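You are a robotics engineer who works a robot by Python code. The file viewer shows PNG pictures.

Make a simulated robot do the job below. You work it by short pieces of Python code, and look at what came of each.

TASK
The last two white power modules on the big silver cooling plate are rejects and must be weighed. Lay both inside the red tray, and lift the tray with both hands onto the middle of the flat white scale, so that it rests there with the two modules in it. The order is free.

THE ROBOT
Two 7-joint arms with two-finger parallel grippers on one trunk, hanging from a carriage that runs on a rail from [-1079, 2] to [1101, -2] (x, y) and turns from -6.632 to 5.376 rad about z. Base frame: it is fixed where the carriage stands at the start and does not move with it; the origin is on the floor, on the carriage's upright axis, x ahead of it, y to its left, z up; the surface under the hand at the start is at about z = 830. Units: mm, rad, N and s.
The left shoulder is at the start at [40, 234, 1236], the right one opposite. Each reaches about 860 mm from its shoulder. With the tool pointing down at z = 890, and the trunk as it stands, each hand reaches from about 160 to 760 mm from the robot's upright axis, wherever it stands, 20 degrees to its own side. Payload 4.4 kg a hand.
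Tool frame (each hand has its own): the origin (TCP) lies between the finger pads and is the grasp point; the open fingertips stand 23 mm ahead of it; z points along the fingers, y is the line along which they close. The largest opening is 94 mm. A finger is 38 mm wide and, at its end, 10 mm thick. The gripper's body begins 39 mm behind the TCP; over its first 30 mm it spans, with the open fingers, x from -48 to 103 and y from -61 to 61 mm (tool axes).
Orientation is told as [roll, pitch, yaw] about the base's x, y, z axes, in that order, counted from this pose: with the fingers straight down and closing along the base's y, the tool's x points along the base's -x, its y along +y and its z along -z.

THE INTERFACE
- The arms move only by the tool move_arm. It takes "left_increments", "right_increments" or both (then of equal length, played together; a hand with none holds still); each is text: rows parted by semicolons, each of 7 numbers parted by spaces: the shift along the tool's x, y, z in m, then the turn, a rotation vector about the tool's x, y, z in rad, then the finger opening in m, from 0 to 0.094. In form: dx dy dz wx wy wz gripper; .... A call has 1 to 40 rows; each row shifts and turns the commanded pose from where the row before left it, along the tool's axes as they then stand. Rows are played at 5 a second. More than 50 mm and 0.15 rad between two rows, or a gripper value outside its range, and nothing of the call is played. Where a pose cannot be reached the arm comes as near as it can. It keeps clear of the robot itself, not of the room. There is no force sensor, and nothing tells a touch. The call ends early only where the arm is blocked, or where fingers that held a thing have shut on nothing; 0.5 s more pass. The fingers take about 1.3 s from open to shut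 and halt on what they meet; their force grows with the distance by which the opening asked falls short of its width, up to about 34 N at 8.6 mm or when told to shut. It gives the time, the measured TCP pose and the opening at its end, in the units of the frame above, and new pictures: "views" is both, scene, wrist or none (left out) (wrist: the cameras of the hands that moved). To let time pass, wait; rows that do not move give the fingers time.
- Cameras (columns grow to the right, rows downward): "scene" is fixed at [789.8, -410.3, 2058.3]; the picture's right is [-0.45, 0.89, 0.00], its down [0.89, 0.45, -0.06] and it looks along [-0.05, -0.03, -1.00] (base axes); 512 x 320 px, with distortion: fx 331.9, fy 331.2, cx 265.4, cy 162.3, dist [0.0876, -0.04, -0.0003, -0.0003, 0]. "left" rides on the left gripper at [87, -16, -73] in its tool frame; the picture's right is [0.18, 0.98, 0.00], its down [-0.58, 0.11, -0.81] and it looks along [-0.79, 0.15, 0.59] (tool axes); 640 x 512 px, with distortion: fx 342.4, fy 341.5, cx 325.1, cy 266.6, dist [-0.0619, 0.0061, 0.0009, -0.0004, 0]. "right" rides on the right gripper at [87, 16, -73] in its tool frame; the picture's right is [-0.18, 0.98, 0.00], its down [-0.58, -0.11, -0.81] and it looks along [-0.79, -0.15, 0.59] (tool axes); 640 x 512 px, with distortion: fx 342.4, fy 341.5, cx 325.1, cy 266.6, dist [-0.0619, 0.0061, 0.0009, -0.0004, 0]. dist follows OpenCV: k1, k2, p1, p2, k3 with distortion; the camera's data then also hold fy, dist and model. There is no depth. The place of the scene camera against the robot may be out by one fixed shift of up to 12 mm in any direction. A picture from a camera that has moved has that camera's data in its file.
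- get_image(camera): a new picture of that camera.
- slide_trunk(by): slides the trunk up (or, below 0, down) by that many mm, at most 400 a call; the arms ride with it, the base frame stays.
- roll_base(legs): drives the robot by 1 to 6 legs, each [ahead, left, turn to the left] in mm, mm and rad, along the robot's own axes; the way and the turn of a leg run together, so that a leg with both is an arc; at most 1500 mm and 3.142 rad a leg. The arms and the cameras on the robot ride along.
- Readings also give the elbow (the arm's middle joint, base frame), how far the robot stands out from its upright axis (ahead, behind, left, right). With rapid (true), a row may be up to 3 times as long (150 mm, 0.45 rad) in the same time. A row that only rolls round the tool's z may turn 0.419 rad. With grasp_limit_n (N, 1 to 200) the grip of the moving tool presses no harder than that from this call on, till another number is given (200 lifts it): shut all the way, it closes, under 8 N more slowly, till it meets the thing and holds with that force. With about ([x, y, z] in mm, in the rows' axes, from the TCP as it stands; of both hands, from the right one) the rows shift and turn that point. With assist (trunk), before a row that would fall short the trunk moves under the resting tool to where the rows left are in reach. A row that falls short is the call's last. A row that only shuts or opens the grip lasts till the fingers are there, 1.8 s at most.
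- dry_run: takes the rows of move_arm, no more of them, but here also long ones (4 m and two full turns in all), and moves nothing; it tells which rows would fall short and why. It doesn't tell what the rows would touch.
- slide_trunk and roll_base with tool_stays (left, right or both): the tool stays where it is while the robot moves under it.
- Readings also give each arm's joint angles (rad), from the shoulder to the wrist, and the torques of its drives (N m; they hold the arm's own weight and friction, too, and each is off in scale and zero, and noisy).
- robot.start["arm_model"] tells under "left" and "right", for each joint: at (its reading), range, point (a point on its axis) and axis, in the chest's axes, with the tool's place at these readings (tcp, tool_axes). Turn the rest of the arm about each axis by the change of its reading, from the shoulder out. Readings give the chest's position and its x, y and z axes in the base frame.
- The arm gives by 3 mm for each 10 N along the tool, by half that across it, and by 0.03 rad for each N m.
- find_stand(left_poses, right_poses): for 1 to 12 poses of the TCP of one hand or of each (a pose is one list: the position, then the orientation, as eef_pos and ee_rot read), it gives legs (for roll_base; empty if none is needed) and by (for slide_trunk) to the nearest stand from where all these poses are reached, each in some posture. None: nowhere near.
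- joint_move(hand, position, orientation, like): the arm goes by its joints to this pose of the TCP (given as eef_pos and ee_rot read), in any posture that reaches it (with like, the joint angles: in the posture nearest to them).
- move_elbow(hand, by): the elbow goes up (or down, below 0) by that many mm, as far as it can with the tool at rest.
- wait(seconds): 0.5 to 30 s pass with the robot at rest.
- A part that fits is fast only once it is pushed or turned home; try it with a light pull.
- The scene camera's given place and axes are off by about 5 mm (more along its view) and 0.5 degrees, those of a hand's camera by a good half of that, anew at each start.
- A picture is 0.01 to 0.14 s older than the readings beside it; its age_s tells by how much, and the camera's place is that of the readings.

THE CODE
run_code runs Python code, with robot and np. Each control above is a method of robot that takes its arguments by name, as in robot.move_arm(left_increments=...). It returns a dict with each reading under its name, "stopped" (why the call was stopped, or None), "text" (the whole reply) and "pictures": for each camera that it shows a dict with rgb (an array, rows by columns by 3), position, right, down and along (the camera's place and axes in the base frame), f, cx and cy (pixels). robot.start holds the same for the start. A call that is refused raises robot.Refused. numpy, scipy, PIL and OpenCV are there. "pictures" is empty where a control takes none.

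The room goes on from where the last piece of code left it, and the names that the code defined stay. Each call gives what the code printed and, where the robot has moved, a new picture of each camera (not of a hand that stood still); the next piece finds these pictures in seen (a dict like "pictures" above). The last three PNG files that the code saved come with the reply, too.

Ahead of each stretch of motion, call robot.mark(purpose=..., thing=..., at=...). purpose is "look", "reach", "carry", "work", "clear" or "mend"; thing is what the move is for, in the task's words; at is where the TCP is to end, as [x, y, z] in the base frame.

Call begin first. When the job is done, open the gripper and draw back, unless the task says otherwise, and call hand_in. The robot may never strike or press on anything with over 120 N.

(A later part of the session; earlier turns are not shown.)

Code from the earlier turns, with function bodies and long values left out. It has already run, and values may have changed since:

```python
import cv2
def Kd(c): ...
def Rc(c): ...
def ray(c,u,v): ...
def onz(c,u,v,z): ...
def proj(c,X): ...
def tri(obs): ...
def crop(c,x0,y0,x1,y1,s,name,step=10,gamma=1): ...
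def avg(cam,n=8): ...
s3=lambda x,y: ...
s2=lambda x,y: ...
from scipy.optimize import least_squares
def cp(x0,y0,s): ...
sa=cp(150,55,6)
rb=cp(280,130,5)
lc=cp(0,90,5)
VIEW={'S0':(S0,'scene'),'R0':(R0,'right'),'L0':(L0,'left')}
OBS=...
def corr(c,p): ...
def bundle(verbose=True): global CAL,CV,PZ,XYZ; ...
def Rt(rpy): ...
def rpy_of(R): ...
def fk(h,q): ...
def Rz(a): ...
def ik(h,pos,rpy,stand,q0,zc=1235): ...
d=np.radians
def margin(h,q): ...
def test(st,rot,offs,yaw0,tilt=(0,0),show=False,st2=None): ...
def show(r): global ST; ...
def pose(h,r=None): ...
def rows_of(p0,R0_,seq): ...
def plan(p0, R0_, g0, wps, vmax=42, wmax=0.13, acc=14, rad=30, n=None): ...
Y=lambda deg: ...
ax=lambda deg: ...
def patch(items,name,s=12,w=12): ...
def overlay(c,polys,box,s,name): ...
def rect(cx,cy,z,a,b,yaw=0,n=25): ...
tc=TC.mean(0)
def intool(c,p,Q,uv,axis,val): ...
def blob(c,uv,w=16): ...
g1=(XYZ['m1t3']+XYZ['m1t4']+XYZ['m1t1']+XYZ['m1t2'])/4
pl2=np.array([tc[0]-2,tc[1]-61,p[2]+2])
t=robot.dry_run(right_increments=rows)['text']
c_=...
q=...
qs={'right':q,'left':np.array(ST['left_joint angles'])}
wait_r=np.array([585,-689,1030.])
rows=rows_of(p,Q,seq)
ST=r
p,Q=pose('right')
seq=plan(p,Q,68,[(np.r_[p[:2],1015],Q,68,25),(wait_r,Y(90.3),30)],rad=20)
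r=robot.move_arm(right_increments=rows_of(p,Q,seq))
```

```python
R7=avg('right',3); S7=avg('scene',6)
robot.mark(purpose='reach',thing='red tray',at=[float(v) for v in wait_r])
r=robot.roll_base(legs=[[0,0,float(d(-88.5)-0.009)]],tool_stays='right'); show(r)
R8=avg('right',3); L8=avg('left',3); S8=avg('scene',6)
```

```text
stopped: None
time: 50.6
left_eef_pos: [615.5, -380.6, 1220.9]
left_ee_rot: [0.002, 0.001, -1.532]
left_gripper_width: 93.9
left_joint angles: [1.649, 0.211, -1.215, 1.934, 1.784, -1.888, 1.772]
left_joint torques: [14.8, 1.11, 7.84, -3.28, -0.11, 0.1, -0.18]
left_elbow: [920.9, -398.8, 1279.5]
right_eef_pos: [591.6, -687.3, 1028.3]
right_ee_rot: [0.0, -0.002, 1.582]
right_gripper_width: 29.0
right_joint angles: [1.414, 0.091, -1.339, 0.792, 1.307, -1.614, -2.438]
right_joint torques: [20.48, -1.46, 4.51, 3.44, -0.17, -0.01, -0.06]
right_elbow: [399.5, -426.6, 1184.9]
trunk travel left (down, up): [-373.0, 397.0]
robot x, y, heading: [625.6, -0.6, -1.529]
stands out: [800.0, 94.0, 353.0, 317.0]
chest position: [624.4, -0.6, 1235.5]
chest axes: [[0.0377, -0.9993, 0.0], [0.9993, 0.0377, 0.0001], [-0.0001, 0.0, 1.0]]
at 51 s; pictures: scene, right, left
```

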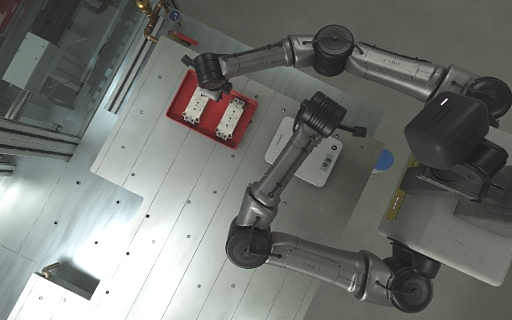

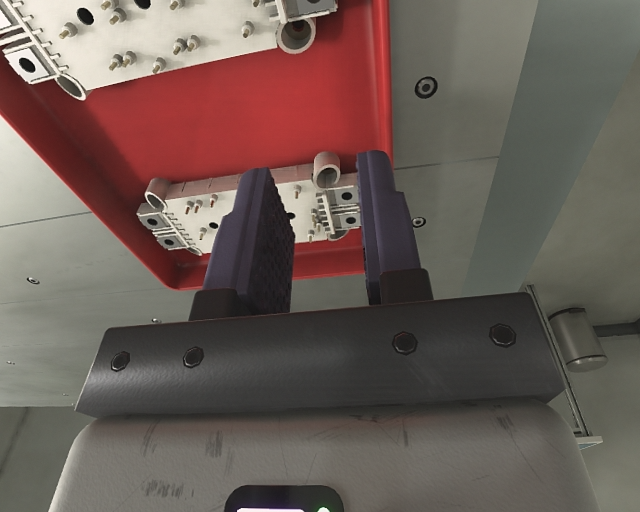

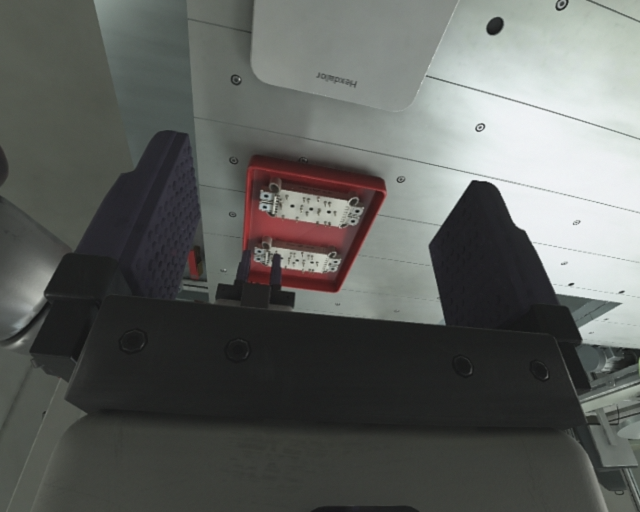

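```python
VIEW.update(R7=(R7,'right'),R8=(R8,'right'),L8=(L8,'left'))
def ring(c,uv,w=9):
    # centre of a point-symmetric mark
    g=c['rgb'].astype(np.float32).mean(2); best=None
    for du in np.arange(-2,2.01,.2):
        for dv in np.arange(-2,2.01,.2):
            a=cv2.getRectSubPix(g,(2*w+1,2*w+1),(uv[0]+du,uv[1]+dv)); a=a-cv2.GaussianBlur(a,(0,0),4)
            s=(a*a[::-1,::-1]).sum()/(a*a).sum()
            if best is None or s>best[0]: best=(s,uv[0]+du,uv[1]+dv)
    return best[1:]
new=[('pF','R7',(409,87),14),('pF','R8',(426,87),14),('pE','R8',(419,222),5),('pD','L8',(236,79.5),8),('pE','L8',(234,160),7),('pF','L8',(232,214.5),6),('phole','L8',(495,26),12),('pI','L8',(480,127),8),('pQ','L8',(401,179.5),7),('pQ','R8',(156,320),2),('pP','R7',(26.5,282.5),8),('pP','R8',(33,280),8)]
OBS['pQ']={'S0':sa(497,607)}
for n,v,uv,w in new:
    if n in XYZ: print(n,v,uv,proj(corr(VIEW[v][0],CAL[VIEW[v][1]]),XYZ[n]))
for n,v,uv,w in new:
    if (n,v)==('pQ','R8'): continue
    if n not in XYZ or np.linalg.norm(proj(corr(VIEW[v][0],CAL[VIEW[v][1]]),XYZ[n])[0]-uv)<9: OBS[n][v]=ring(VIEW[v][0],uv,w)
bundle()
TR=[(rect(*tc[:2],957,175,256,.3,40),(0,255,0))]
overlay(CV['R8'],TR,(0,0,440,310),3,'a.png'); overlay(CV['L8'],TR,(225,140,405,310),6,'b.png'); overlay(corr(S8,CAL['scene']),TR,(155,60,275,160),9,'c.png')
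```

```text
pF R7 (409, 87) [[407.47  81.31]]
pF R8 (426, 87) [[427.07  79.93]]
pE R8 (419, 222) [[418.76 217.56]]
pD L8 (236, 79.5) [[236.74  79.31]]
pE L8 (234, 160) [[234.26 159.8 ]]
pF L8 (232, 214.5) [[232.97 213.45]]
phole L8 (495, 26) [[493.14  25.12]]
pI L8 (480, 127) [[478.71 125.92]]
pP R7 (26.5, 282.5) [[ 24.26 281.47]]
pP R8 (33, 280) [[ 32.09 279.24]]
cost 17.93454019735685 PZ 931.0474151609702 +- 1.69093923643927
scene [-7.01 -0.93  4.46] [ 3.19 -6.4   5.2 ]
right [ 1.78 -0.44 -0.55] [-1.28  0.04 -3.54]
left [-0.    1.18  1.45] [-5.41  0.49 -5.1 ]
pA [ 540.96 -190.8   931.17] {'S0': 0.2, 'R0': 0.0, 'L0': 0.1}
pB [ 541.15 -280.6   931.02] {'S0': 0.3, 'R0': 0.2, 'L0': 0.2}
pC [ 541.28 -380.54  930.98] {'S0': 0.1, 'R0': 0.1}
pD [ 541.13 -480.67  930.94] {'S0': 0.1, 'R0': 0.2, 'L8': 0.0}
pE [ 540.7  -585.56  931.12] {'S0': 0.2, 'R0': 0.0, 'R8': 0.1, 'L8': 0.1}
pF [ 540.39 -685.27  931.15] {'S0': 0.1, 'R0': 0.1, 'R7': 0.1, 'R8': 0.1, 'L8': 0.1}
pG [ 526.28 -839.81  931.04] {'S0': 0.0, 'R0': 0.0}
pH [ 628.33 -910.04  931.07] {'S0': 0.1, 'R0': 0.1}
phole [ 774.78 -372.65  930.95] {'S0': 0.1, 'R0': 0.1, 'L0': 0.2, 'L8': 0.1}
pI [ 820.   -471.29  931.13] {'S0': 0.1, 'R0': 0.2, 'L0': 0.1, 'L8': 0.0}
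pJ [ 824.32 -339.37  930.97] {'S0': 0.1, 'R0': 0.2}
T [ 586.02 -273.65  950.56] {'S0': 0.1, 'R0': 0.1, 'L0': 0.1}
smudge [ 688.09 -347.57  949.28] {'S0': 0.1, 'R0': 0.1, 'L0': 0.1}
dot [ 604.39 -272.14  949.9 ] {'S0': 0.1, 'R0': 0.2, 'L0': 0.1}
pK [1190.66 -472.67  931.1 ] {'S0': 0.1, 'R1': 0.1, 'R2': 0.1}
pL [1140.7  -372.86  930.78] {'S0': 0.3, 'R1': 0.1, 'R2': 0.1, 'R3': 0.1}
pM [1064.07 -729.07  931.09] {'S0': 0.1, 'R1': 0.1, 'R4': 0.0}
m1h1 [ 967.97 -592.66  948.12] {'S0': 0.2, 'R1': 0.1, 'R4': 0.1}
m1h2 [ 993.37 -585.56  948.28] {'S0': 0.1, 'R1': 0.1, 'R4': 0.1}
m1h3 [1017.45 -578.96  948.15] {'S0': 0.1, 'R1': 0.1, 'R4': 0.0}
m1t3 [1056.96 -579.02  948.08] {'S0': 0.1, 'R1': 0.3, 'R4': 0.1}
m1t4 [1051.63 -559.23  947.98] {'S0': 0.1, 'R1': 0.1, 'R4': 0.0}
m2h3 [1017.92 -250.71  948.12] {'S0': 0.1, 'R1': 0.1, 'R2': 0.0}
m2t3 [1053.99 -233.64  947.85] {'S0': 0.1, 'R1': 0.1, 'R2': 0.1}
m2t4 [1040.06 -218.19  948.45] {'S0': 0.0, 'R1': 0.1, 'R2': 0.1}
m2h1 [ 977.97 -284.72  949.74] {'S0': 0.1, 'R2': 0.0}
m2h2 [ 999.19 -266.66  947.47] {'S0': 0.1, 'R2': 0.0}
m2t2 [ 944.59 -299.74  946.84] {'S0': 0.0, 'R2': 0.0}
pN [1231.95 -137.13  931.09] {'L1': 0.3, 'R1': 0.3}
pO [1188.42 -208.38  930.99] {'R2': 0.1, 'L1': 0.0}
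m1t1 [ 935.48 -612.4   947.99] {'S0': 0.1, 'R1': 0.0, 'R4': 0.0}
m1t2 [ 930.3  -592.35  947.92] {'S0': 0.0, 'R4': 0.0}
pP [ 896.02 -565.7   931.17] {'S0': 0.2, 'R4': 0.0, 'R7': 0.2, 'R8': 0.2}
pQ [ 759.88 -566.62  931.06] {'S0': 0.0, 'L8': 0.1}
at 51 s; pictures: a.png, b.png, c.png
```

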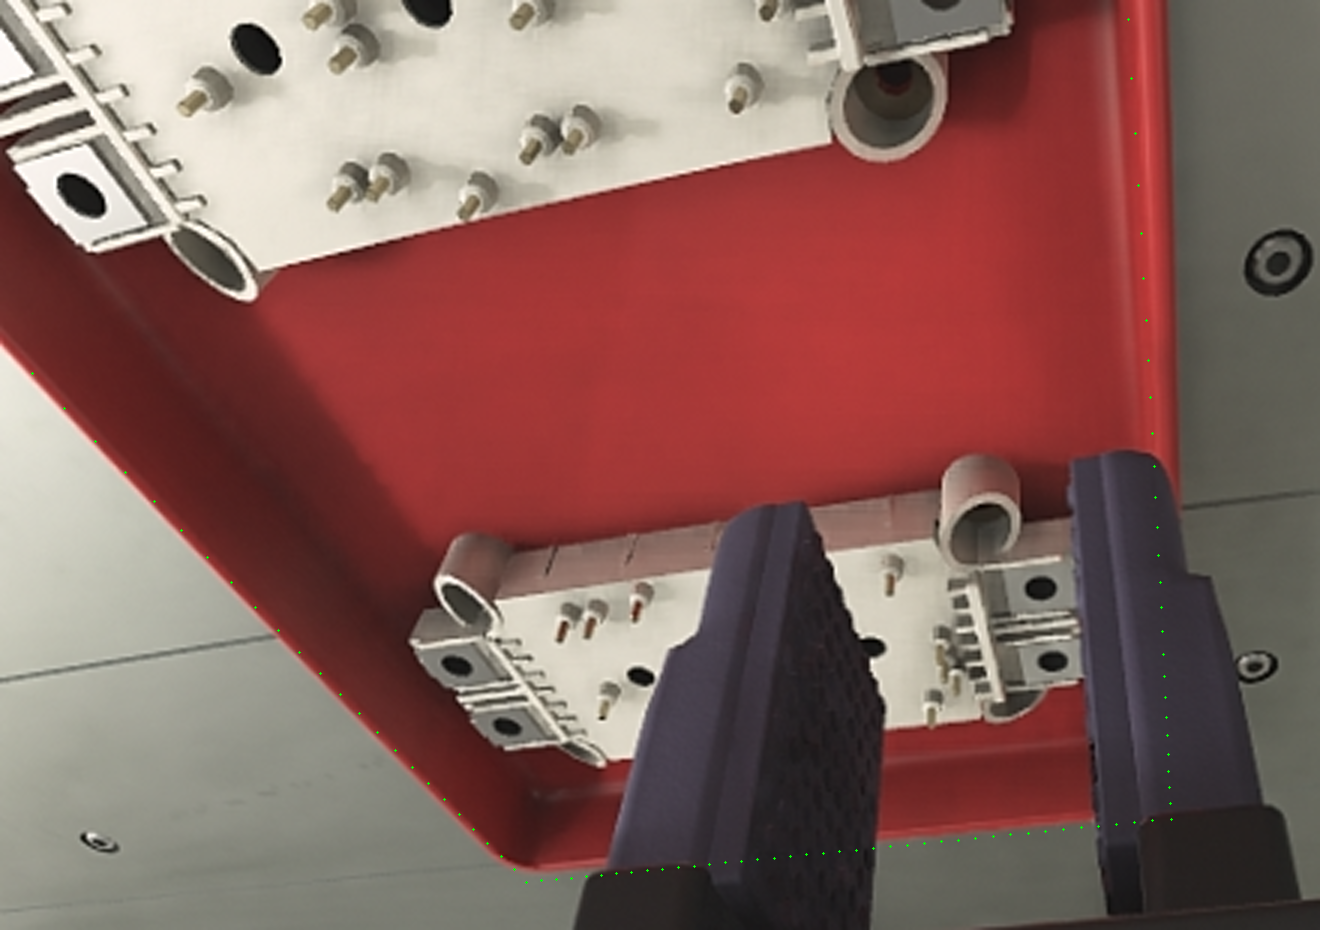

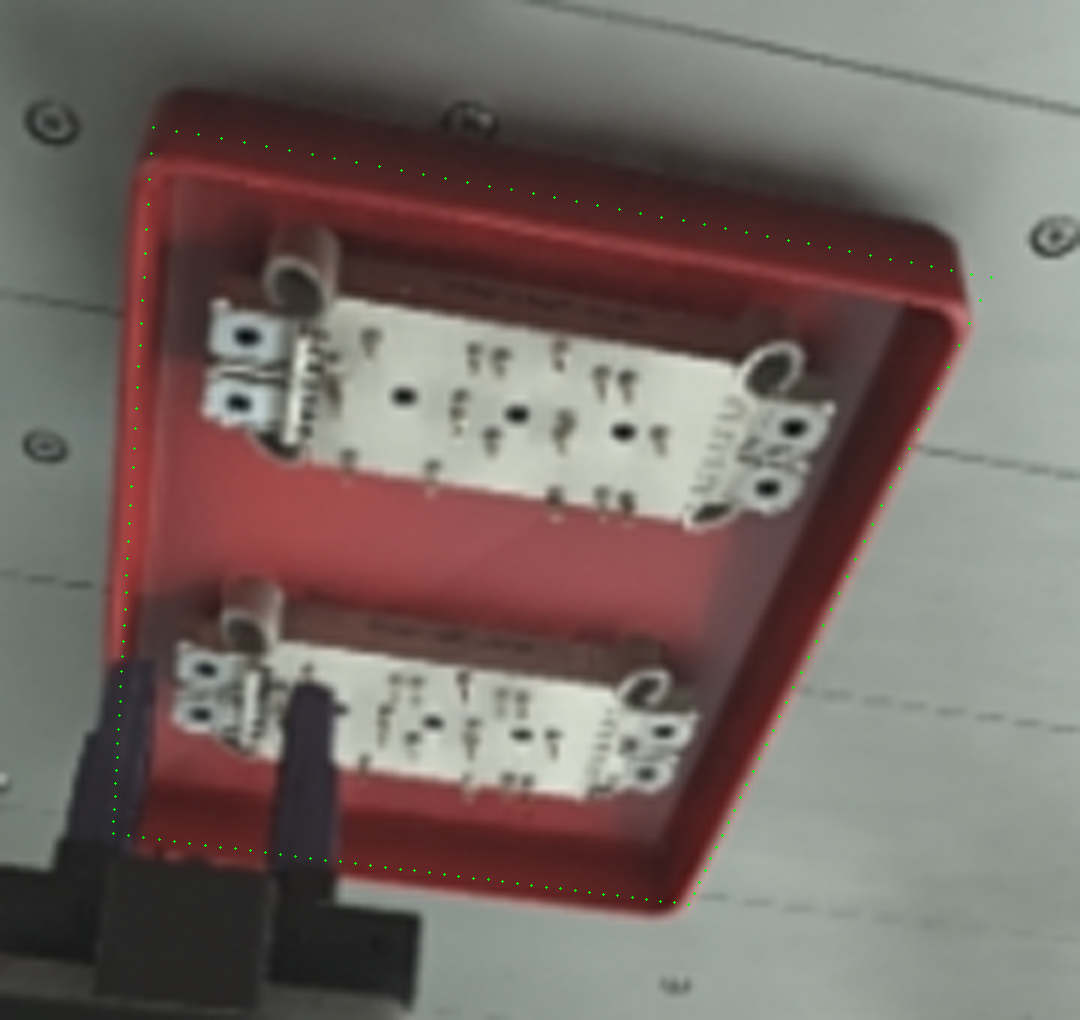

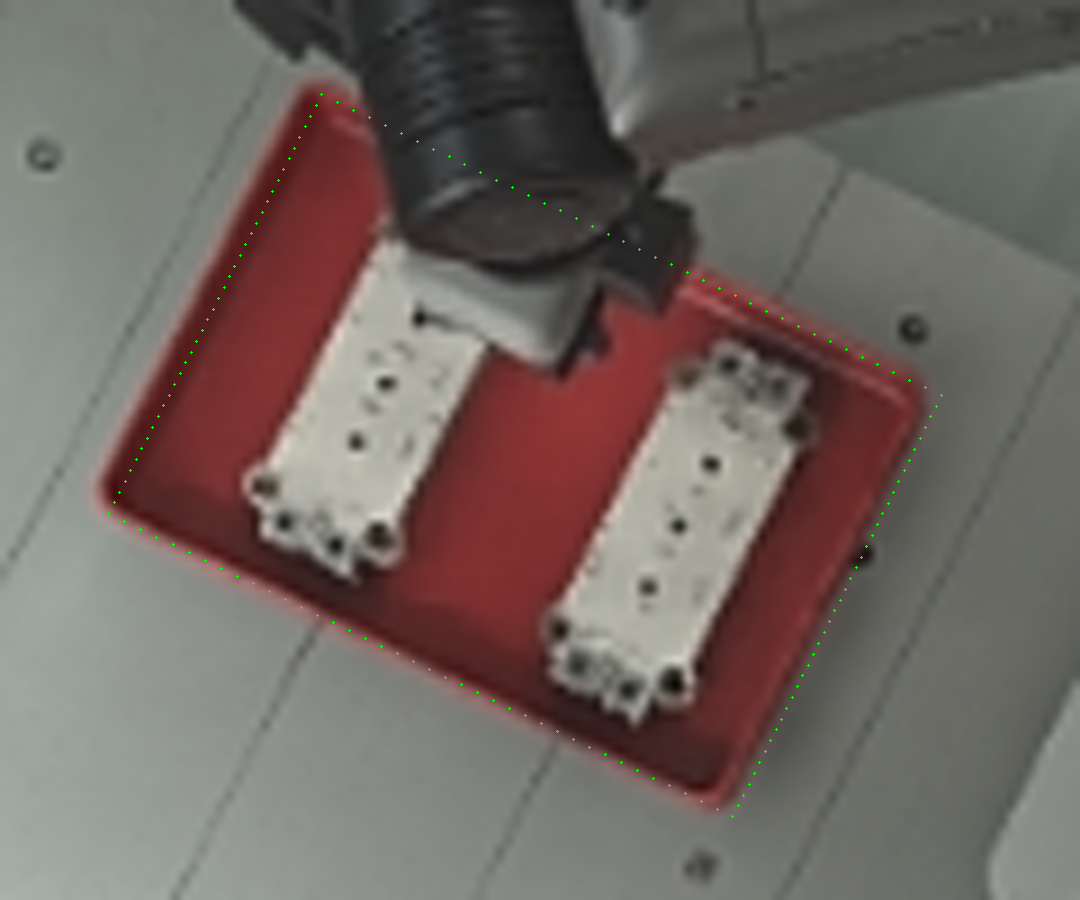

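```python
r8=cp(0,0,3); l8=cp(225,140,6); s8=cp(155,60,9); SC=corr(S8,CAL['scene'])
RIM=[(CV['R8'],r8(*q),e) for q,e in [((1156,30),'x-'),((1161,250),'x-'),((1167,440),'x-'),((30,370),'x+'),((250,596),'x+'),((470,820),'x+'),((580,862),'y+'),((900,833),'y+'),((1070,817),'y+')]]
RIM+=[(CV['L8'],l8(*q),e) for q,e in [((139,220),'x-'),((127,430),'x-'),((116,620),'x-'),((945,370),'x+'),((835,600),'x+'),((705,868),'x+'),((230,172),'y+'),((560,231),'y+'),((900,291),'y+'),((330,877),'y-'),((630,908),'y-')]]
RIM+=[(SC,s8(*q),e) for q,e in [((205,281),'y-'),((400,660),'x+'),((825,600),'y+'),((820,329),'x-')]]
def fitrect(pts,x0,zfix=None):
    def f(x):
        r=[]
        for c,uv,e in pts:
            l=Rz(-d(x[5]))@(onz(c,*uv,x[2])-x[:3]); i='xy'.index(e[0]); s=1 if e[1]=='+' else -1
            r.append(l[i]*s-x[3+i]/2)
        if zfix: r.append((x[2]-zfix)*10)
        return r
    s=least_squares(f,x0); print(s.x,s.fun); return s.x
TRAY=fitrect(RIM,[650,-692,959,176,256,0])
print('modules',onz(CV['L8'],*l8(517,414),PZ+19.5),onz(CV['L8'],*l8(432,722),PZ+19.5),onz(SC,*s8(678,526),PZ+19.5),onz(SC,*s8(387,384),PZ+19.5))
print(tri([(CV['L8'],*l8(624,431)),(CV['R8'],*r8(641,677)),(SC,*s8(648,587))]),tri([(CV['L8'],*l8(522,735)),(CV['R8'],*r8(256,48)),(SC,*s8(356,442))]))
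S=CV['S0']
SP=[(S,sa(*q),e) for q,e in [((900,395),'x-'),((1100,494),'x-'),((1130,617),'y+'),((1070,738),'y+'),((950,764),'x+'),((740,660),'x+'),((710,562),'y-'),((780,421),'y-')]]
SP+=[(CV['L8'],q,e) for q,e in [((253,20),'x-'),((251.5,55),'x-'),((290,89),'y-'),((380,108),'y-'),((425,76),'x+'),((452,15),'x+')]]
SP+=[(CV['L0'],lc(*q),e) for q,e in [((560,320),'y+'),((592,415),'y+'),((20,625),'x+'),((330,661),'x+'),((30,166),'x-'),((380,207),'x-')]]
SCALE=fitrect(SP,[640,-358,949.5,174,222,0],949.5)
print('key',[onz(CV['R0'],*cp(415,162,18)(*q),950) for q in [(286,410),(530,385)]],[onz(CV['L0'],*cp(70,132,18)(*q),950) for q in [(247,375),(534,430)]])
print('display',[onz(CV['R0'],*rb(*q),949.7) for q in [(739,344),(823,334),(805,473),(729,482)]])
overlay(S,[(rect(*SCALE),(0,255,0))],(255,105,350,195),10,'a.png')
```

```text
[ 650.93 -695.77  957.51  176.69  256.26    0.35] [ 1.04  0.4   0.09 -0.29 -1.06 -1.32 -0.92  0.55  1.04 -0.78 -0.62 -0.26  0.1   0.24  0.03 -0.67 -1.09 -0.84  1.52 -1.44 -0.08  2.29  1.93  0.13]
modules [ 650.2  -628.98  950.55] [ 649.72 -750.55  950.55] [ 650.46 -628.1   950.55] [ 650.85 -748.83  950.55]
(array([ 675.57, -627.45,  951.87]), [0.3, 0.3, 0.5]) (array([ 675.19, -748.93,  951.78]), [0.3, 0.2, 0.4])
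[ 640.55 -358.47  949.46  168.77  220.91    0.04] [ 1.89  0.47  1.15  0.52  2.68  2.19  0.02 -0.04 -0.8  -1.47  0.59 -0.57 -0.13 -0.22 -0.65 -1.02 -2.45 -2.07 -0.36  0.28 -0.44]
key [array([ 585.63, -282.54,  950.  ]), array([ 586.2 , -264.43,  950.  ])] [array([ 585.18, -282.92,  950.  ]), array([ 586.78, -264.58,  950.  ])]
display [array([ 611.55, -285.25,  949.7 ]), array([ 611.66, -261.88,  949.7 ]), array([ 669.7 , -262.25,  949.7 ]), array([ 669.85, -285.37,  949.7 ])]
at 51 s; pictures: a.png
```

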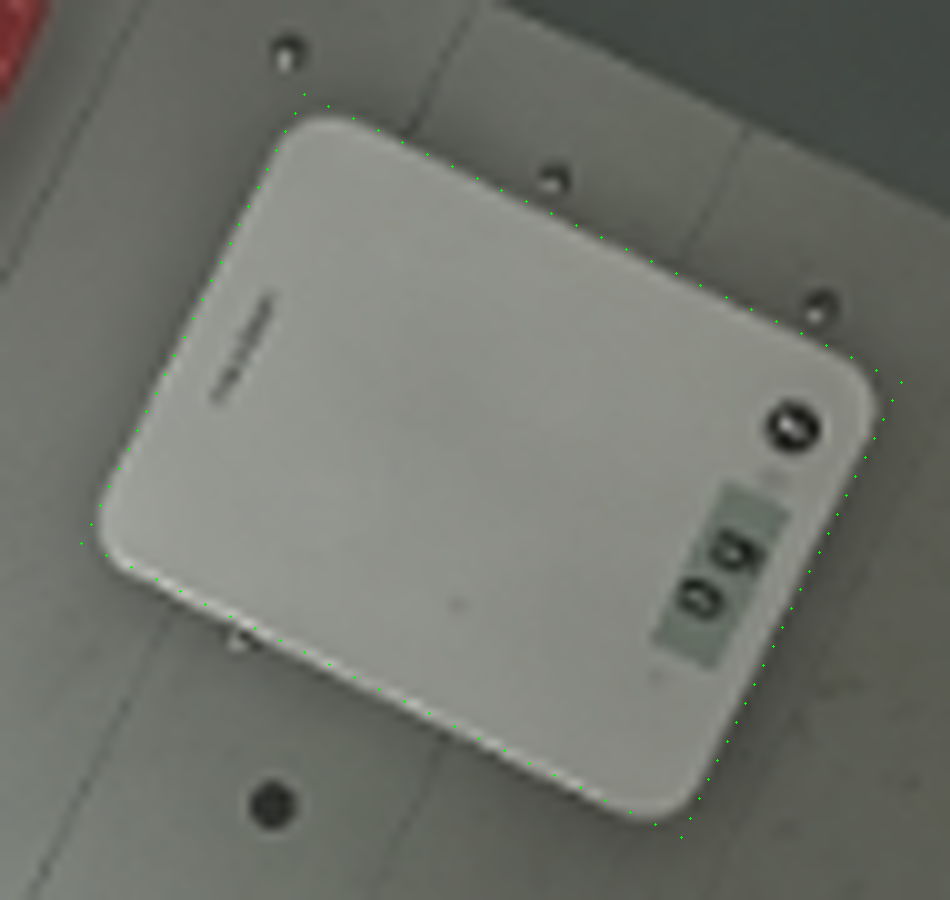

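```python
gr=np.array([562.8,-691,961.5]); gl=np.array([738.8,-690,961.5])
pl,Ql=pose('left'); pr,Qr=pose('right')
sl=plan(pl,Ql,94,[(gl+[0,0,55],Y(-89.65),30),(gl,Y(-89.65),30,14)],rad=22)
sr=plan(pr,Qr,29,[(gr+[0,0,55],Y(90.35),29),(gr,Y(90.35),29,14)],rad=12)
sr=[(pr,Qr,29)]*(len(sl)-len(sr))+sr
rl,rr=rows_of(pl,Ql,sl),rows_of(pr,Qr,sr)
t=robot.dry_run(left_increments=rl,right_increments=rr)['text']; print(len(sl),t)
if t.startswith('every row'):
    robot.mark(purpose='reach',thing='red tray',at=[float(v) for v in gl])
    r=robot.move_arm(left_increments=rl,right_increments=rr); show(r)
```

```text
16 every row is in reach
stopped: None
time: 54.1
left_eef_pos: [736.5, -691.9, 963.5]
left_ee_rot: [0.004, -0.004, -1.562]
left_gripper_width: 31.5
left_joint angles: [1.389, 0.106, -1.529, 0.702, 1.433, -1.447, 0.572]
left_joint torques: [20.88, -0.34, 5.62, -1.04, -0.17, 0.07, -0.15]
left_elbow: [881.4, -401.5, 1171.0]
right_eef_pos: [563.2, -691.6, 960.5]
right_ee_rot: [0.0, -0.003, 1.576]
right_gripper_width: 29.0
right_joint angles: [1.319, 0.12, -1.346, 0.757, 1.26, -1.522, -2.492]
right_joint torques: [20.45, -1.16, 4.27, 3.15, -0.29, 0.03, -0.03]
right_elbow: [390.6, -416.8, 1152.2]
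left joints allow a turn about the tool's z of: [3.491, -2.443]
right joints allow a turn about the tool's z of: [5.585, -0.524]
trunk travel left (down, up): [-373.0, 397.0]
robot x, y, heading: [625.6, -0.6, -1.529]
stands out: [803.0, 94.0, 315.0, 327.0]
chest position: [624.3, -0.6, 1235.7]
chest axes: [[0.0376, -0.9993, 0.0], [0.9993, 0.0376, 0.0001], [-0.0001, 0.0, 1.0]]
at 54 s; pictures: scene, right, left
```

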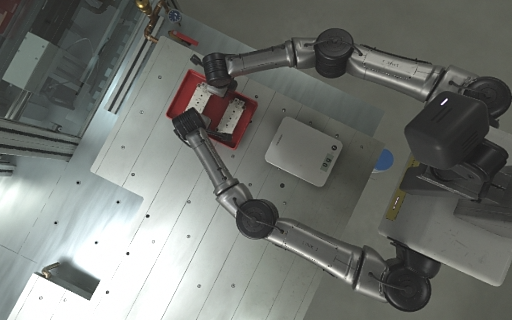

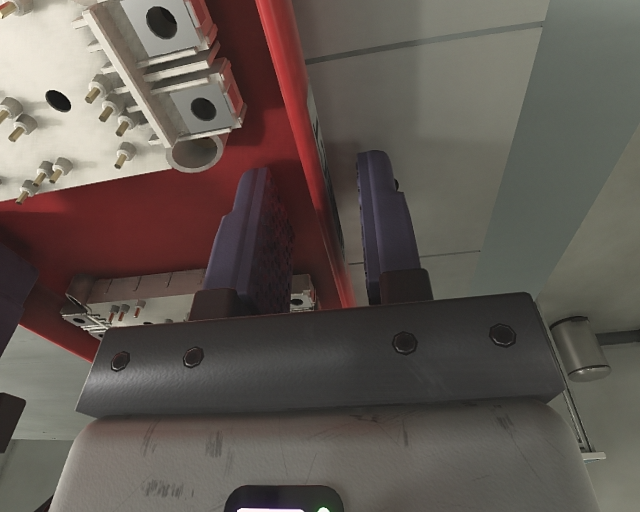

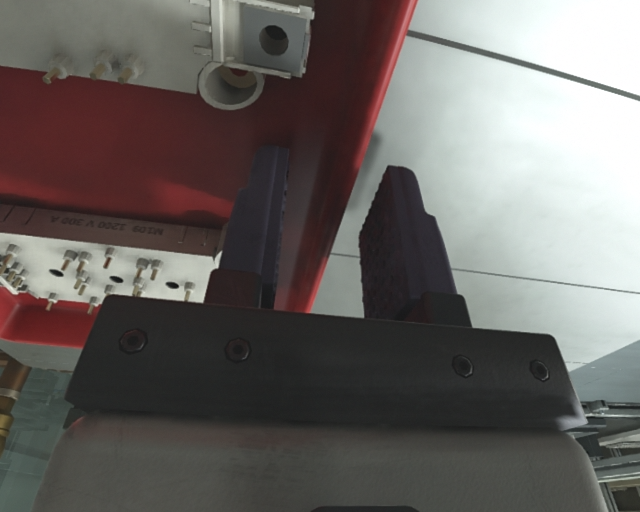

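```python
R9=avg('right',3); L9=avg('left',3)
crop(R9,220,0,420,320,3,'a.png',20,gamma=.7); crop(L9,240,0,440,320,3,'b.png',20,gamma=.6)
for h,c_,uvs in (('right',R9,[(258,0),(290,0),(291,120),(311,110),(342,305),(355,305)]),('left',L9,[(418,0),(393,0),(365,150),(311,308),(297,308)])):
    cc=corr(c_,CAL[h]); p,Q=pose(h)
    for uv in uvs: X=onz(cc,*uv,957); print(h,uv,X,Q.T@(X-p))
```

```text
right (258, 0) [ 563.01 -760.73  957.  ] [69.14  0.55  3.29]
right (290, 0) [ 556.84 -759.55  957.  ] [67.93  6.71  3.3 ]
right (291, 120) [ 563.13 -734.38  957.  ] [42.79  0.29  3.37]
right (311, 110) [ 557.61 -736.11  957.  ] [44.49  5.82  3.37]
right (342, 305) [ 563.37 -639.63  957.  ] [-51.96  -0.44   3.66]
right (355, 305) [ 557.36 -638.57  957.  ] [-53.05   5.56   3.66]
left (418, 0) [ 742.24 -623.36  957.  ] [68.51  6.32  6.25]
left (393, 0) [ 737.52 -624.42  957.  ] [67.49  1.59  6.24]
left (365, 150) [ 741.99 -658.68  957.  ] [33.19  5.76  6.39]
left (311, 308) [ 742.21 -747.88  957.  ] [-56.01   5.19   6.74]
left (297, 308) [ 735.7  -749.25  957.  ] [-57.31  -1.33   6.72]
at 54 s; pictures: a.png, b.png
```

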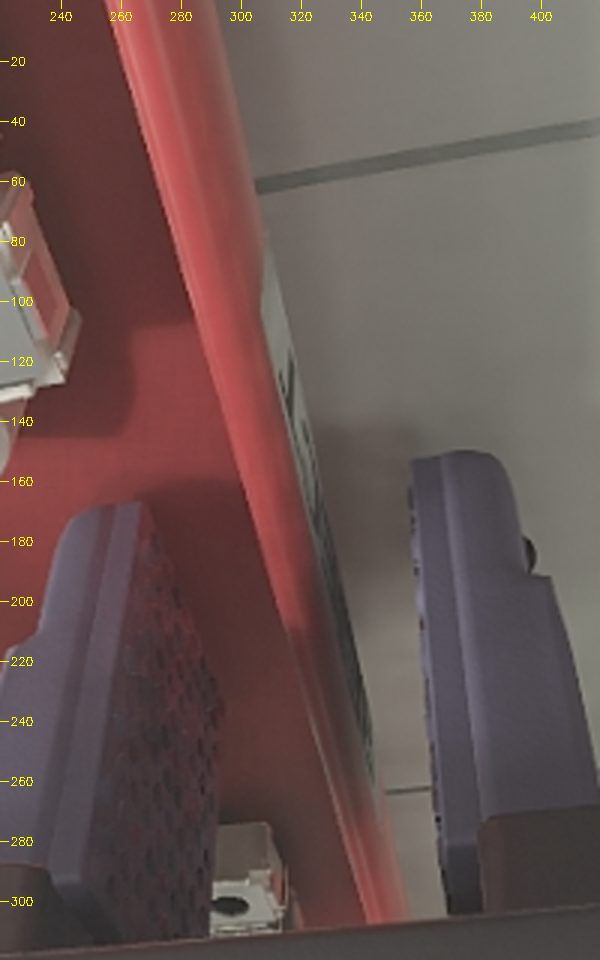

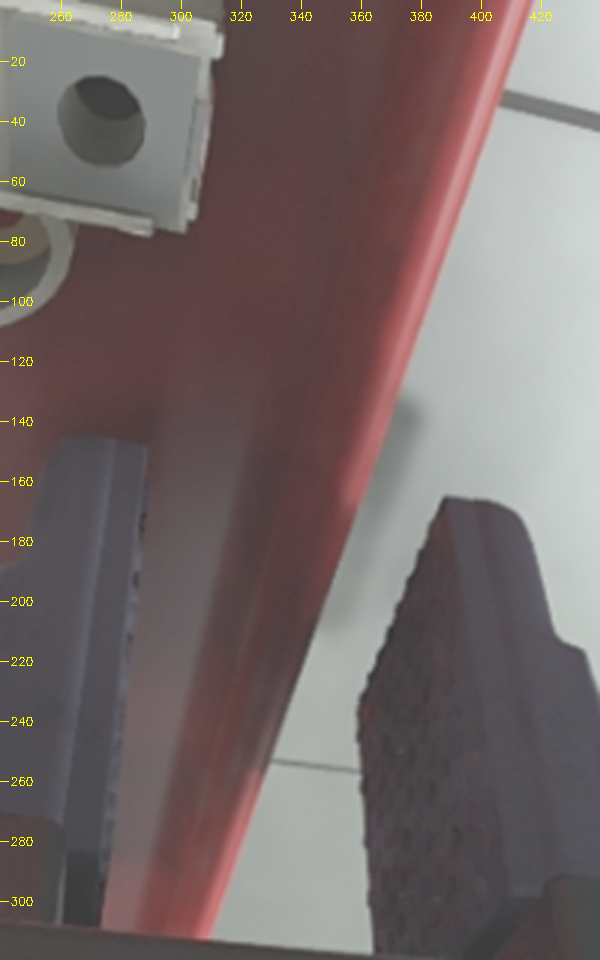

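```python
robot.mark(purpose='reach',thing='red tray',at=[740,-691,961])
r=robot.move_arm(left_increments='0.001 0.0036 0.0025 0 0 0 0.018; 0 0 0 0 0 0 0',right_increments='0 0.0016 0 0 0 0 0.018; 0 0 0 0 0 0 0',views='wrist'); show(r)
RA,LA=r['pictures']['right'],r['pictures']['left']
```

```text
stopped: None
time: 55.0
left_eef_pos: [739.4, -688.9, 959.9]
left_ee_rot: [-0.001, -0.003, -1.564]
left_gripper_width: 3.7
left_joint angles: [1.398, 0.12, -1.566, 0.724, 1.466, -1.428, 0.578]
left_joint torques: [21.61, 1.56, 5.95, -2.21, -0.54, -0.41, -0.4]
left_elbow: [889.2, -403.2, 1171.2]
right_eef_pos: [562.4, -689.5, 962.5]
right_ee_rot: [0.0, -0.001, 1.576]
right_gripper_width: 3.9
right_joint angles: [1.319, 0.126, -1.346, 0.766, 1.26, -1.522, -2.489]
right_joint torques: [20.29, 1.28, 3.79, 2.31, -0.54, -0.51, -0.1]
right_elbow: [388.5, -418.0, 1148.3]
left joints allow a turn about the tool's z of: [3.491, -2.443]
right joints allow a turn about the tool's z of: [5.585, -0.524]
trunk travel left (down, up): [-373.0, 397.0]
robot x, y, heading: [625.6, -0.6, -1.529]
stands out: [802.0, 94.0, 318.0, 330.0]
chest position: [624.1, -0.5, 1235.7]
chest axes: [[0.0376, -0.9993, -0.0001], [0.9993, 0.0376, -0.0001], [0.0001, -0.0001, 1.0]]
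at 55 s; pictures: scene, right, left
```

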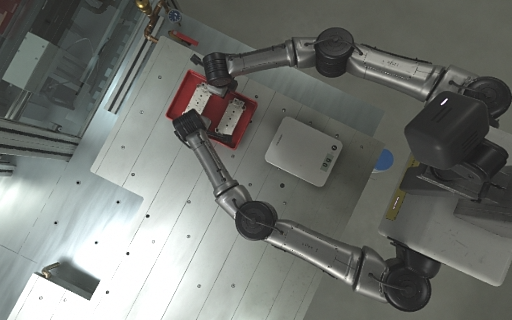

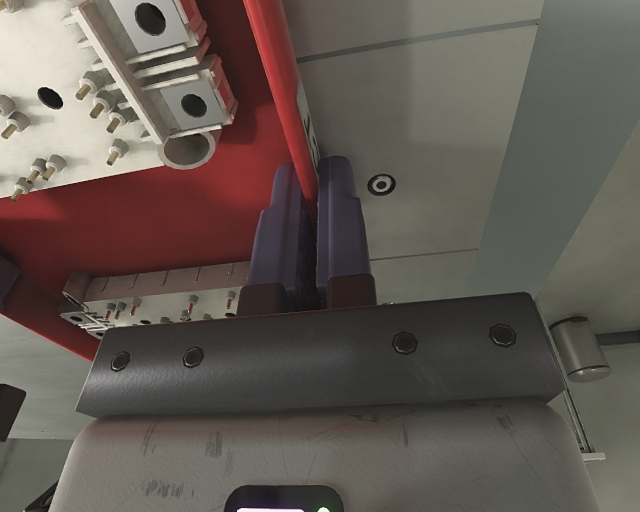

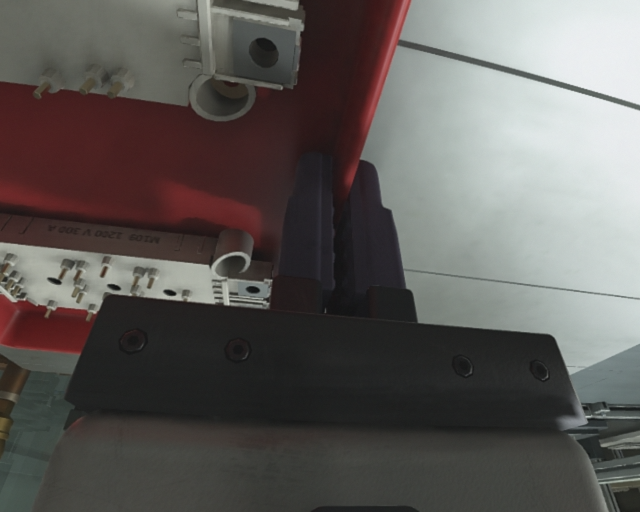

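```python
pl,Ql=pose('left'); pr,Qr=pose('right'); T0=np.array([650.9,-695.5,PZ]); I3=np.eye(3)
HL,HR=(pl-T0,Ql),(pr-T0,Qr)
def hands(T,Rr,H): return T+Rr@H[0],Rr@H[1]
def both_rows(T,Rr,seq):
    return [rows_of(*hands(T,Rr,H),[(*hands(t,r_,H),g) for t,r_,g in seq]) for H in (HL,HR)]
ROT=Rz(d(-86.5)); TG=np.array([640.6,-372,949.5])
seq=plan(T0,I3,0,[(T0+[0,0,38],I3,0,14),(TG+[0,0,24],ROT,0),(TG,ROT,0,8)],vmax=24,wmax=.1,acc=6,rad=14)
rl,rr=both_rows(T0,I3,seq); t=robot.dry_run(left_increments=rl,right_increments=rr)['text']; print(len(seq),t)
if t.startswith('every row'):
    robot.mark(purpose='carry',thing='red tray with both modules, onto the scale',at=[float(v) for v in pr+[0,0,16]])
    rl,rr=both_rows(T0,I3,[(T0+[0,0,z],I3,0) for z in (3,9,16)]); T1=T0+[0,0,16]
    r=robot.move_arm(left_increments=rl,right_increments=rr,views='wrist'); show(r)
    for c_ in (RA,r['pictures']['right']): print(blob(c_,(194,105),20),blob(c_,(50,98),20))
    for c_ in (LA,r['pictures']['left']): print(blob(c_,(263,52),20),blob(c_,(254,289),8))
```

```text
24 every row is in reach
stopped: None
time: 56.0
left_eef_pos: [739.4, -687.8, 973.8]
left_ee_rot: [0.001, -0.002, -1.566]
left_gripper_width: 3.7
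left_joint angles: [1.415, 0.133, -1.557, 0.752, 1.468, -1.452, 0.59]
left_joint torques: [24.16, 2.03, 6.44, -3.05, -0.65, -0.41, -0.21]
left_elbow: [890.6, -401.6, 1177.2]
right_eef_pos: [563.9, -689.3, 976.0]
right_ee_rot: [-0.003, -0.004, 1.576]
right_gripper_width: 3.9
right_joint angles: [1.333, 0.136, -1.335, 0.794, 1.267, -1.546, -2.473]
right_joint torques: [21.86, 1.78, 4.51, 1.94, -0.94, -0.76, -0.16]
right_elbow: [383.1, -419.1, 1154.7]
left joints allow a turn about the tool's z of: [3.491, -2.443]
right joints allow a turn about the tool's z of: [5.585, -0.524]
trunk travel left (down, up): [-373.0, 397.0]
robot x, y, heading: [625.6, -0.6, -1.529]
stands out: [801.0, 94.0, 324.0, 334.0]
chest position: [623.3, -1.5, 1236.4]
chest axes: [[0.0376, -0.9993, -0.0006], [0.9993, 0.0376, 0.0001], [-0.0001, -0.0006, 1.0]]
[193.51 105.26] [49.8  97.75]
[193.37 105.39] [49.7  98.06]
[263.57  52.53] [252.53 289.17]
[263.33  52.6 ] [252.61 289.21]
at 56 s; pictures: scene, right, left
```

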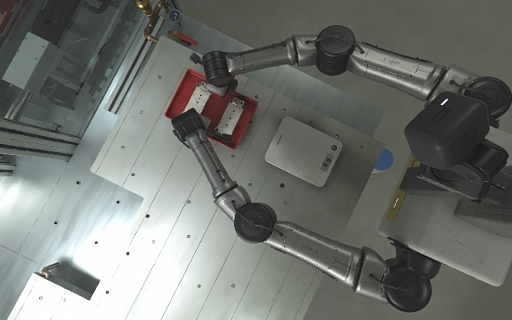

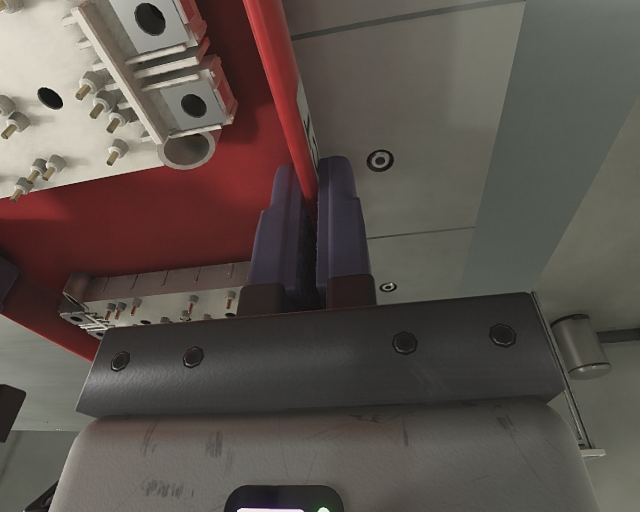

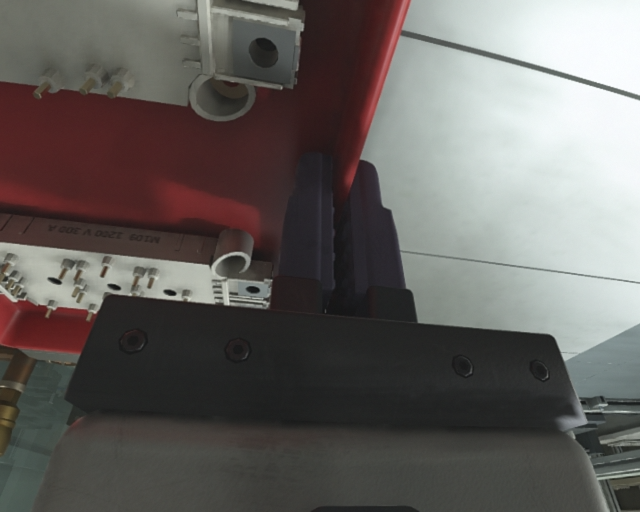

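```python
T2=TG+[0,0,12]
seq=plan(T1,I3,0,[(T0+[0,12,43],I3,0,14),(TG+[0,0,27],ROT,0),(T2,ROT,0,9)],vmax=24,wmax=.1,acc=6,rad=12)
rl,rr=both_rows(T1,I3,seq); t=robot.dry_run(left_increments=rl,right_increments=rr)['text']; print(len(seq),t)
if t.startswith('every row'):
    robot.mark(purpose='carry',thing='red tray with both modules, onto the scale',at=[float(v) for v in hands(T2,ROT,HR)[0]])
    r=robot.move_arm(left_increments=rl,right_increments=rr,views='wrist'); show(r)
    print(hands(T2,ROT,HL)[0],hands(T2,ROT,HR)[0])
    for c_ in (RA,r['pictures']['right']): print(blob(c_,(194,105),20),blob(c_,(50,98),20))
    for c_ in (LA,r['pictures']['left']): print(blob(c_,(263,52),20),blob(c_,(254,289),8))
```

```text
22 every row is in reach
stopped: None
time: 60.8
left_eef_pos: [654.4, -460.4, 991.1]
left_ee_rot: [0.005, -0.004, -3.065]
left_gripper_width: 3.7
left_joint angles: [1.435, 0.351, -1.646, 1.819, 1.414, -1.48, -0.052]
left_joint torques: [18.24, 0.83, 9.5, -0.22, -0.16, -0.66, -0.54]
left_elbow: [971.7, -385.9, 1186.6]
right_eef_pos: [640.1, -283.6, 991.8]
right_ee_rot: [-0.003, -0.009, 0.078]
right_gripper_width: 3.9
right_joint angles: [1.229, 0.267, -1.562, 2.283, 1.26, -1.717, 0.38]
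right_joint torques: [12.59, -1.36, 5.65, 3.23, 0.24, -0.57, 0.21]
right_elbow: [335.7, -402.0, 1113.4]
left joints allow a turn about the tool's z of: [2.793, -3.142]
right joints allow a turn about the tool's z of: [2.618, -3.491]
trunk travel left (down, up): [-373.0, 397.0]
robot x, y, heading: [625.6, -0.6, -1.529]
stands out: [508.0, 94.0, 393.0, 370.0]
chest position: [624.4, -0.1, 1237.1]
chest axes: [[0.0376, -0.9993, -0.0003], [0.9993, 0.0376, 0.0], [0.0001, -0.0003, 1.0]]
[ 652.59 -459.93  990.35] [ 641.19 -283.3   992.95]
[193.51 105.26] [49.8  97.75]
[193.22 106.22] [49.29 99.57]
[263.57  52.53] [252.53 289.17]
[262.96  52.51] [252.88 288.93]
at 61 s; pictures: scene, right, left
```

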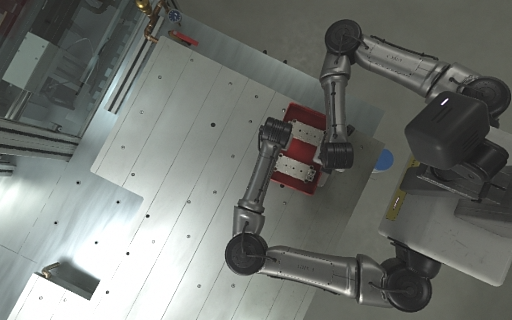

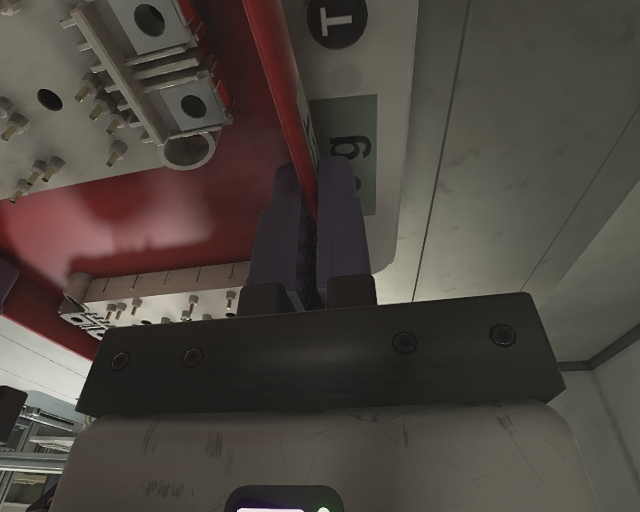

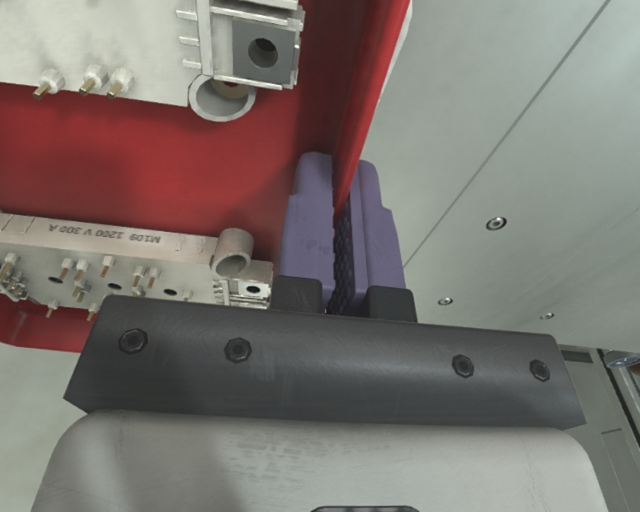

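```python
R10=avg('right',3); cc=corr(R10,CAL['right'])
crop(R10,230,0,430,230,5,'a.png',gamma=.6)
print('key',[onz(cc,*uv,950) for uv in [(306,15),(368,18),(337,49)]])
print('disp',[onz(cc,*uv,949.6) for uv in [(377,94),(375,214),(310,100)]],'edge',onz(cc,418,20,949))
print('wall foot',[onz(cc,*uv,965) for uv in [(281,0),(296,60),(309,110)]],'rim inner',[onz(cc,*uv,986.5) for uv in [(243,0),(275,110)]])
```

```text
key [array([ 584.69, -281.5 ,  950.  ]), array([ 587.27, -263.79,  950.  ]), array([ 594.9, -273.4,  950. ])]
disp [array([ 610.76, -261.03,  949.6 ]), array([ 669.13, -261.3 ,  949.6 ]), array([ 610.61, -284.  ,  949.6 ])] edge [ 589.42 -249.12  949.  ]
wall foot [array([ 576.34, -285.79,  965.  ]), array([ 590.77, -284.57,  965.  ]), array([ 605.73, -283.13,  965.  ])] rim inner [array([ 569.96, -289.97,  986.5 ]), array([ 592.96, -288.79,  986.5 ])]
at 61 s; pictures: a.png
```

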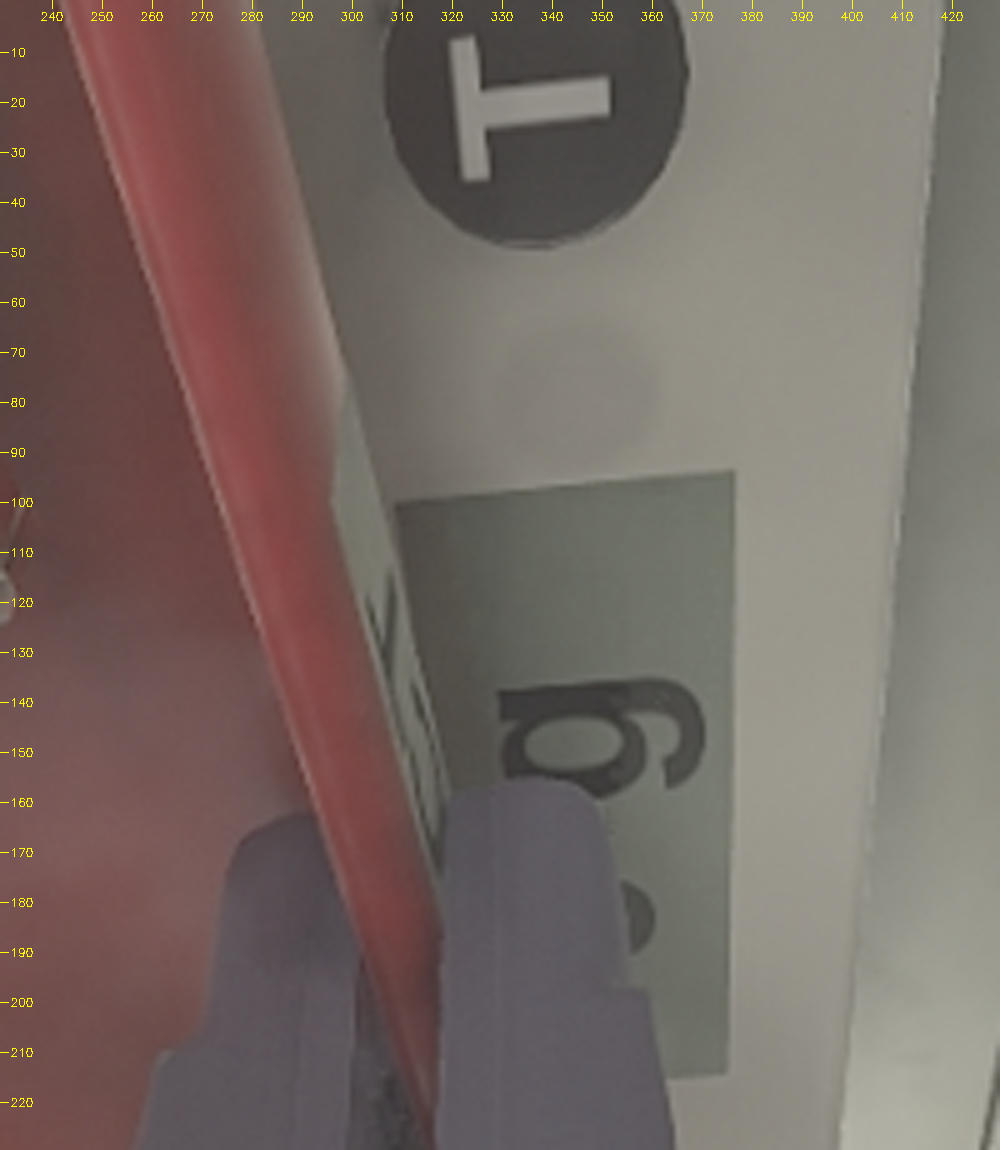

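```python
T3=T2+[0,1.3,-13]
robot.mark(purpose='carry',thing='red tray with both modules, onto the scale',at=[float(v) for v in hands(T3,ROT,HR)[0]])
rl,rr=both_rows(T2,ROT,[(T2+(T3-T2)*s,ROT,0) for s in (.3,.62,.85,1)])
r=robot.move_arm(left_increments=rl,right_increments=rr,views='wrist'); show(r)
crop(r['pictures']['right'],230,0,430,230,4,'a.png',gamma=.6)
```

```text
stopped: None
time: 61.7
left_eef_pos: [654.2, -459.1, 977.5]
left_ee_rot: [0.0, -0.007, -3.065]
left_gripper_width: 3.7
left_joint angles: [1.415, 0.349, -1.656, 1.812, 1.396, -1.466, -0.056]
left_joint torques: [15.8, 0.26, 7.74, -1.36, -0.65, -0.52, -0.54]
left_elbow: [974.3, -384.6, 1175.9]
right_eef_pos: [640.5, -283.3, 980.7]
right_ee_rot: [0.003, -0.006, 0.075]
right_gripper_width: 3.9
right_joint angles: [1.211, 0.269, -1.581, 2.274, 1.236, -1.707, 0.372]
right_joint torques: [11.05, 0.11, 4.08, 2.85, -0.12, -0.22, 0.04]
right_elbow: [333.1, -396.4, 1106.0]
left joints allow a turn about the tool's z of: [2.967, -3.142]
right joints allow a turn about the tool's z of: [2.618, -3.491]
trunk travel left (down, up): [-373.0, 397.0]
robot x, y, heading: [625.6, -0.6, -1.529]
stands out: [508.0, 94.0, 393.0, 371.0]
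chest position: [624.5, -0.4, 1237.5]
chest axes: [[0.0377, -0.9993, -0.0001], [0.9993, 0.0377, 0.0], [0.0, -0.0001, 1.0]]
at 62 s; pictures: scene, right, left, a.png
```

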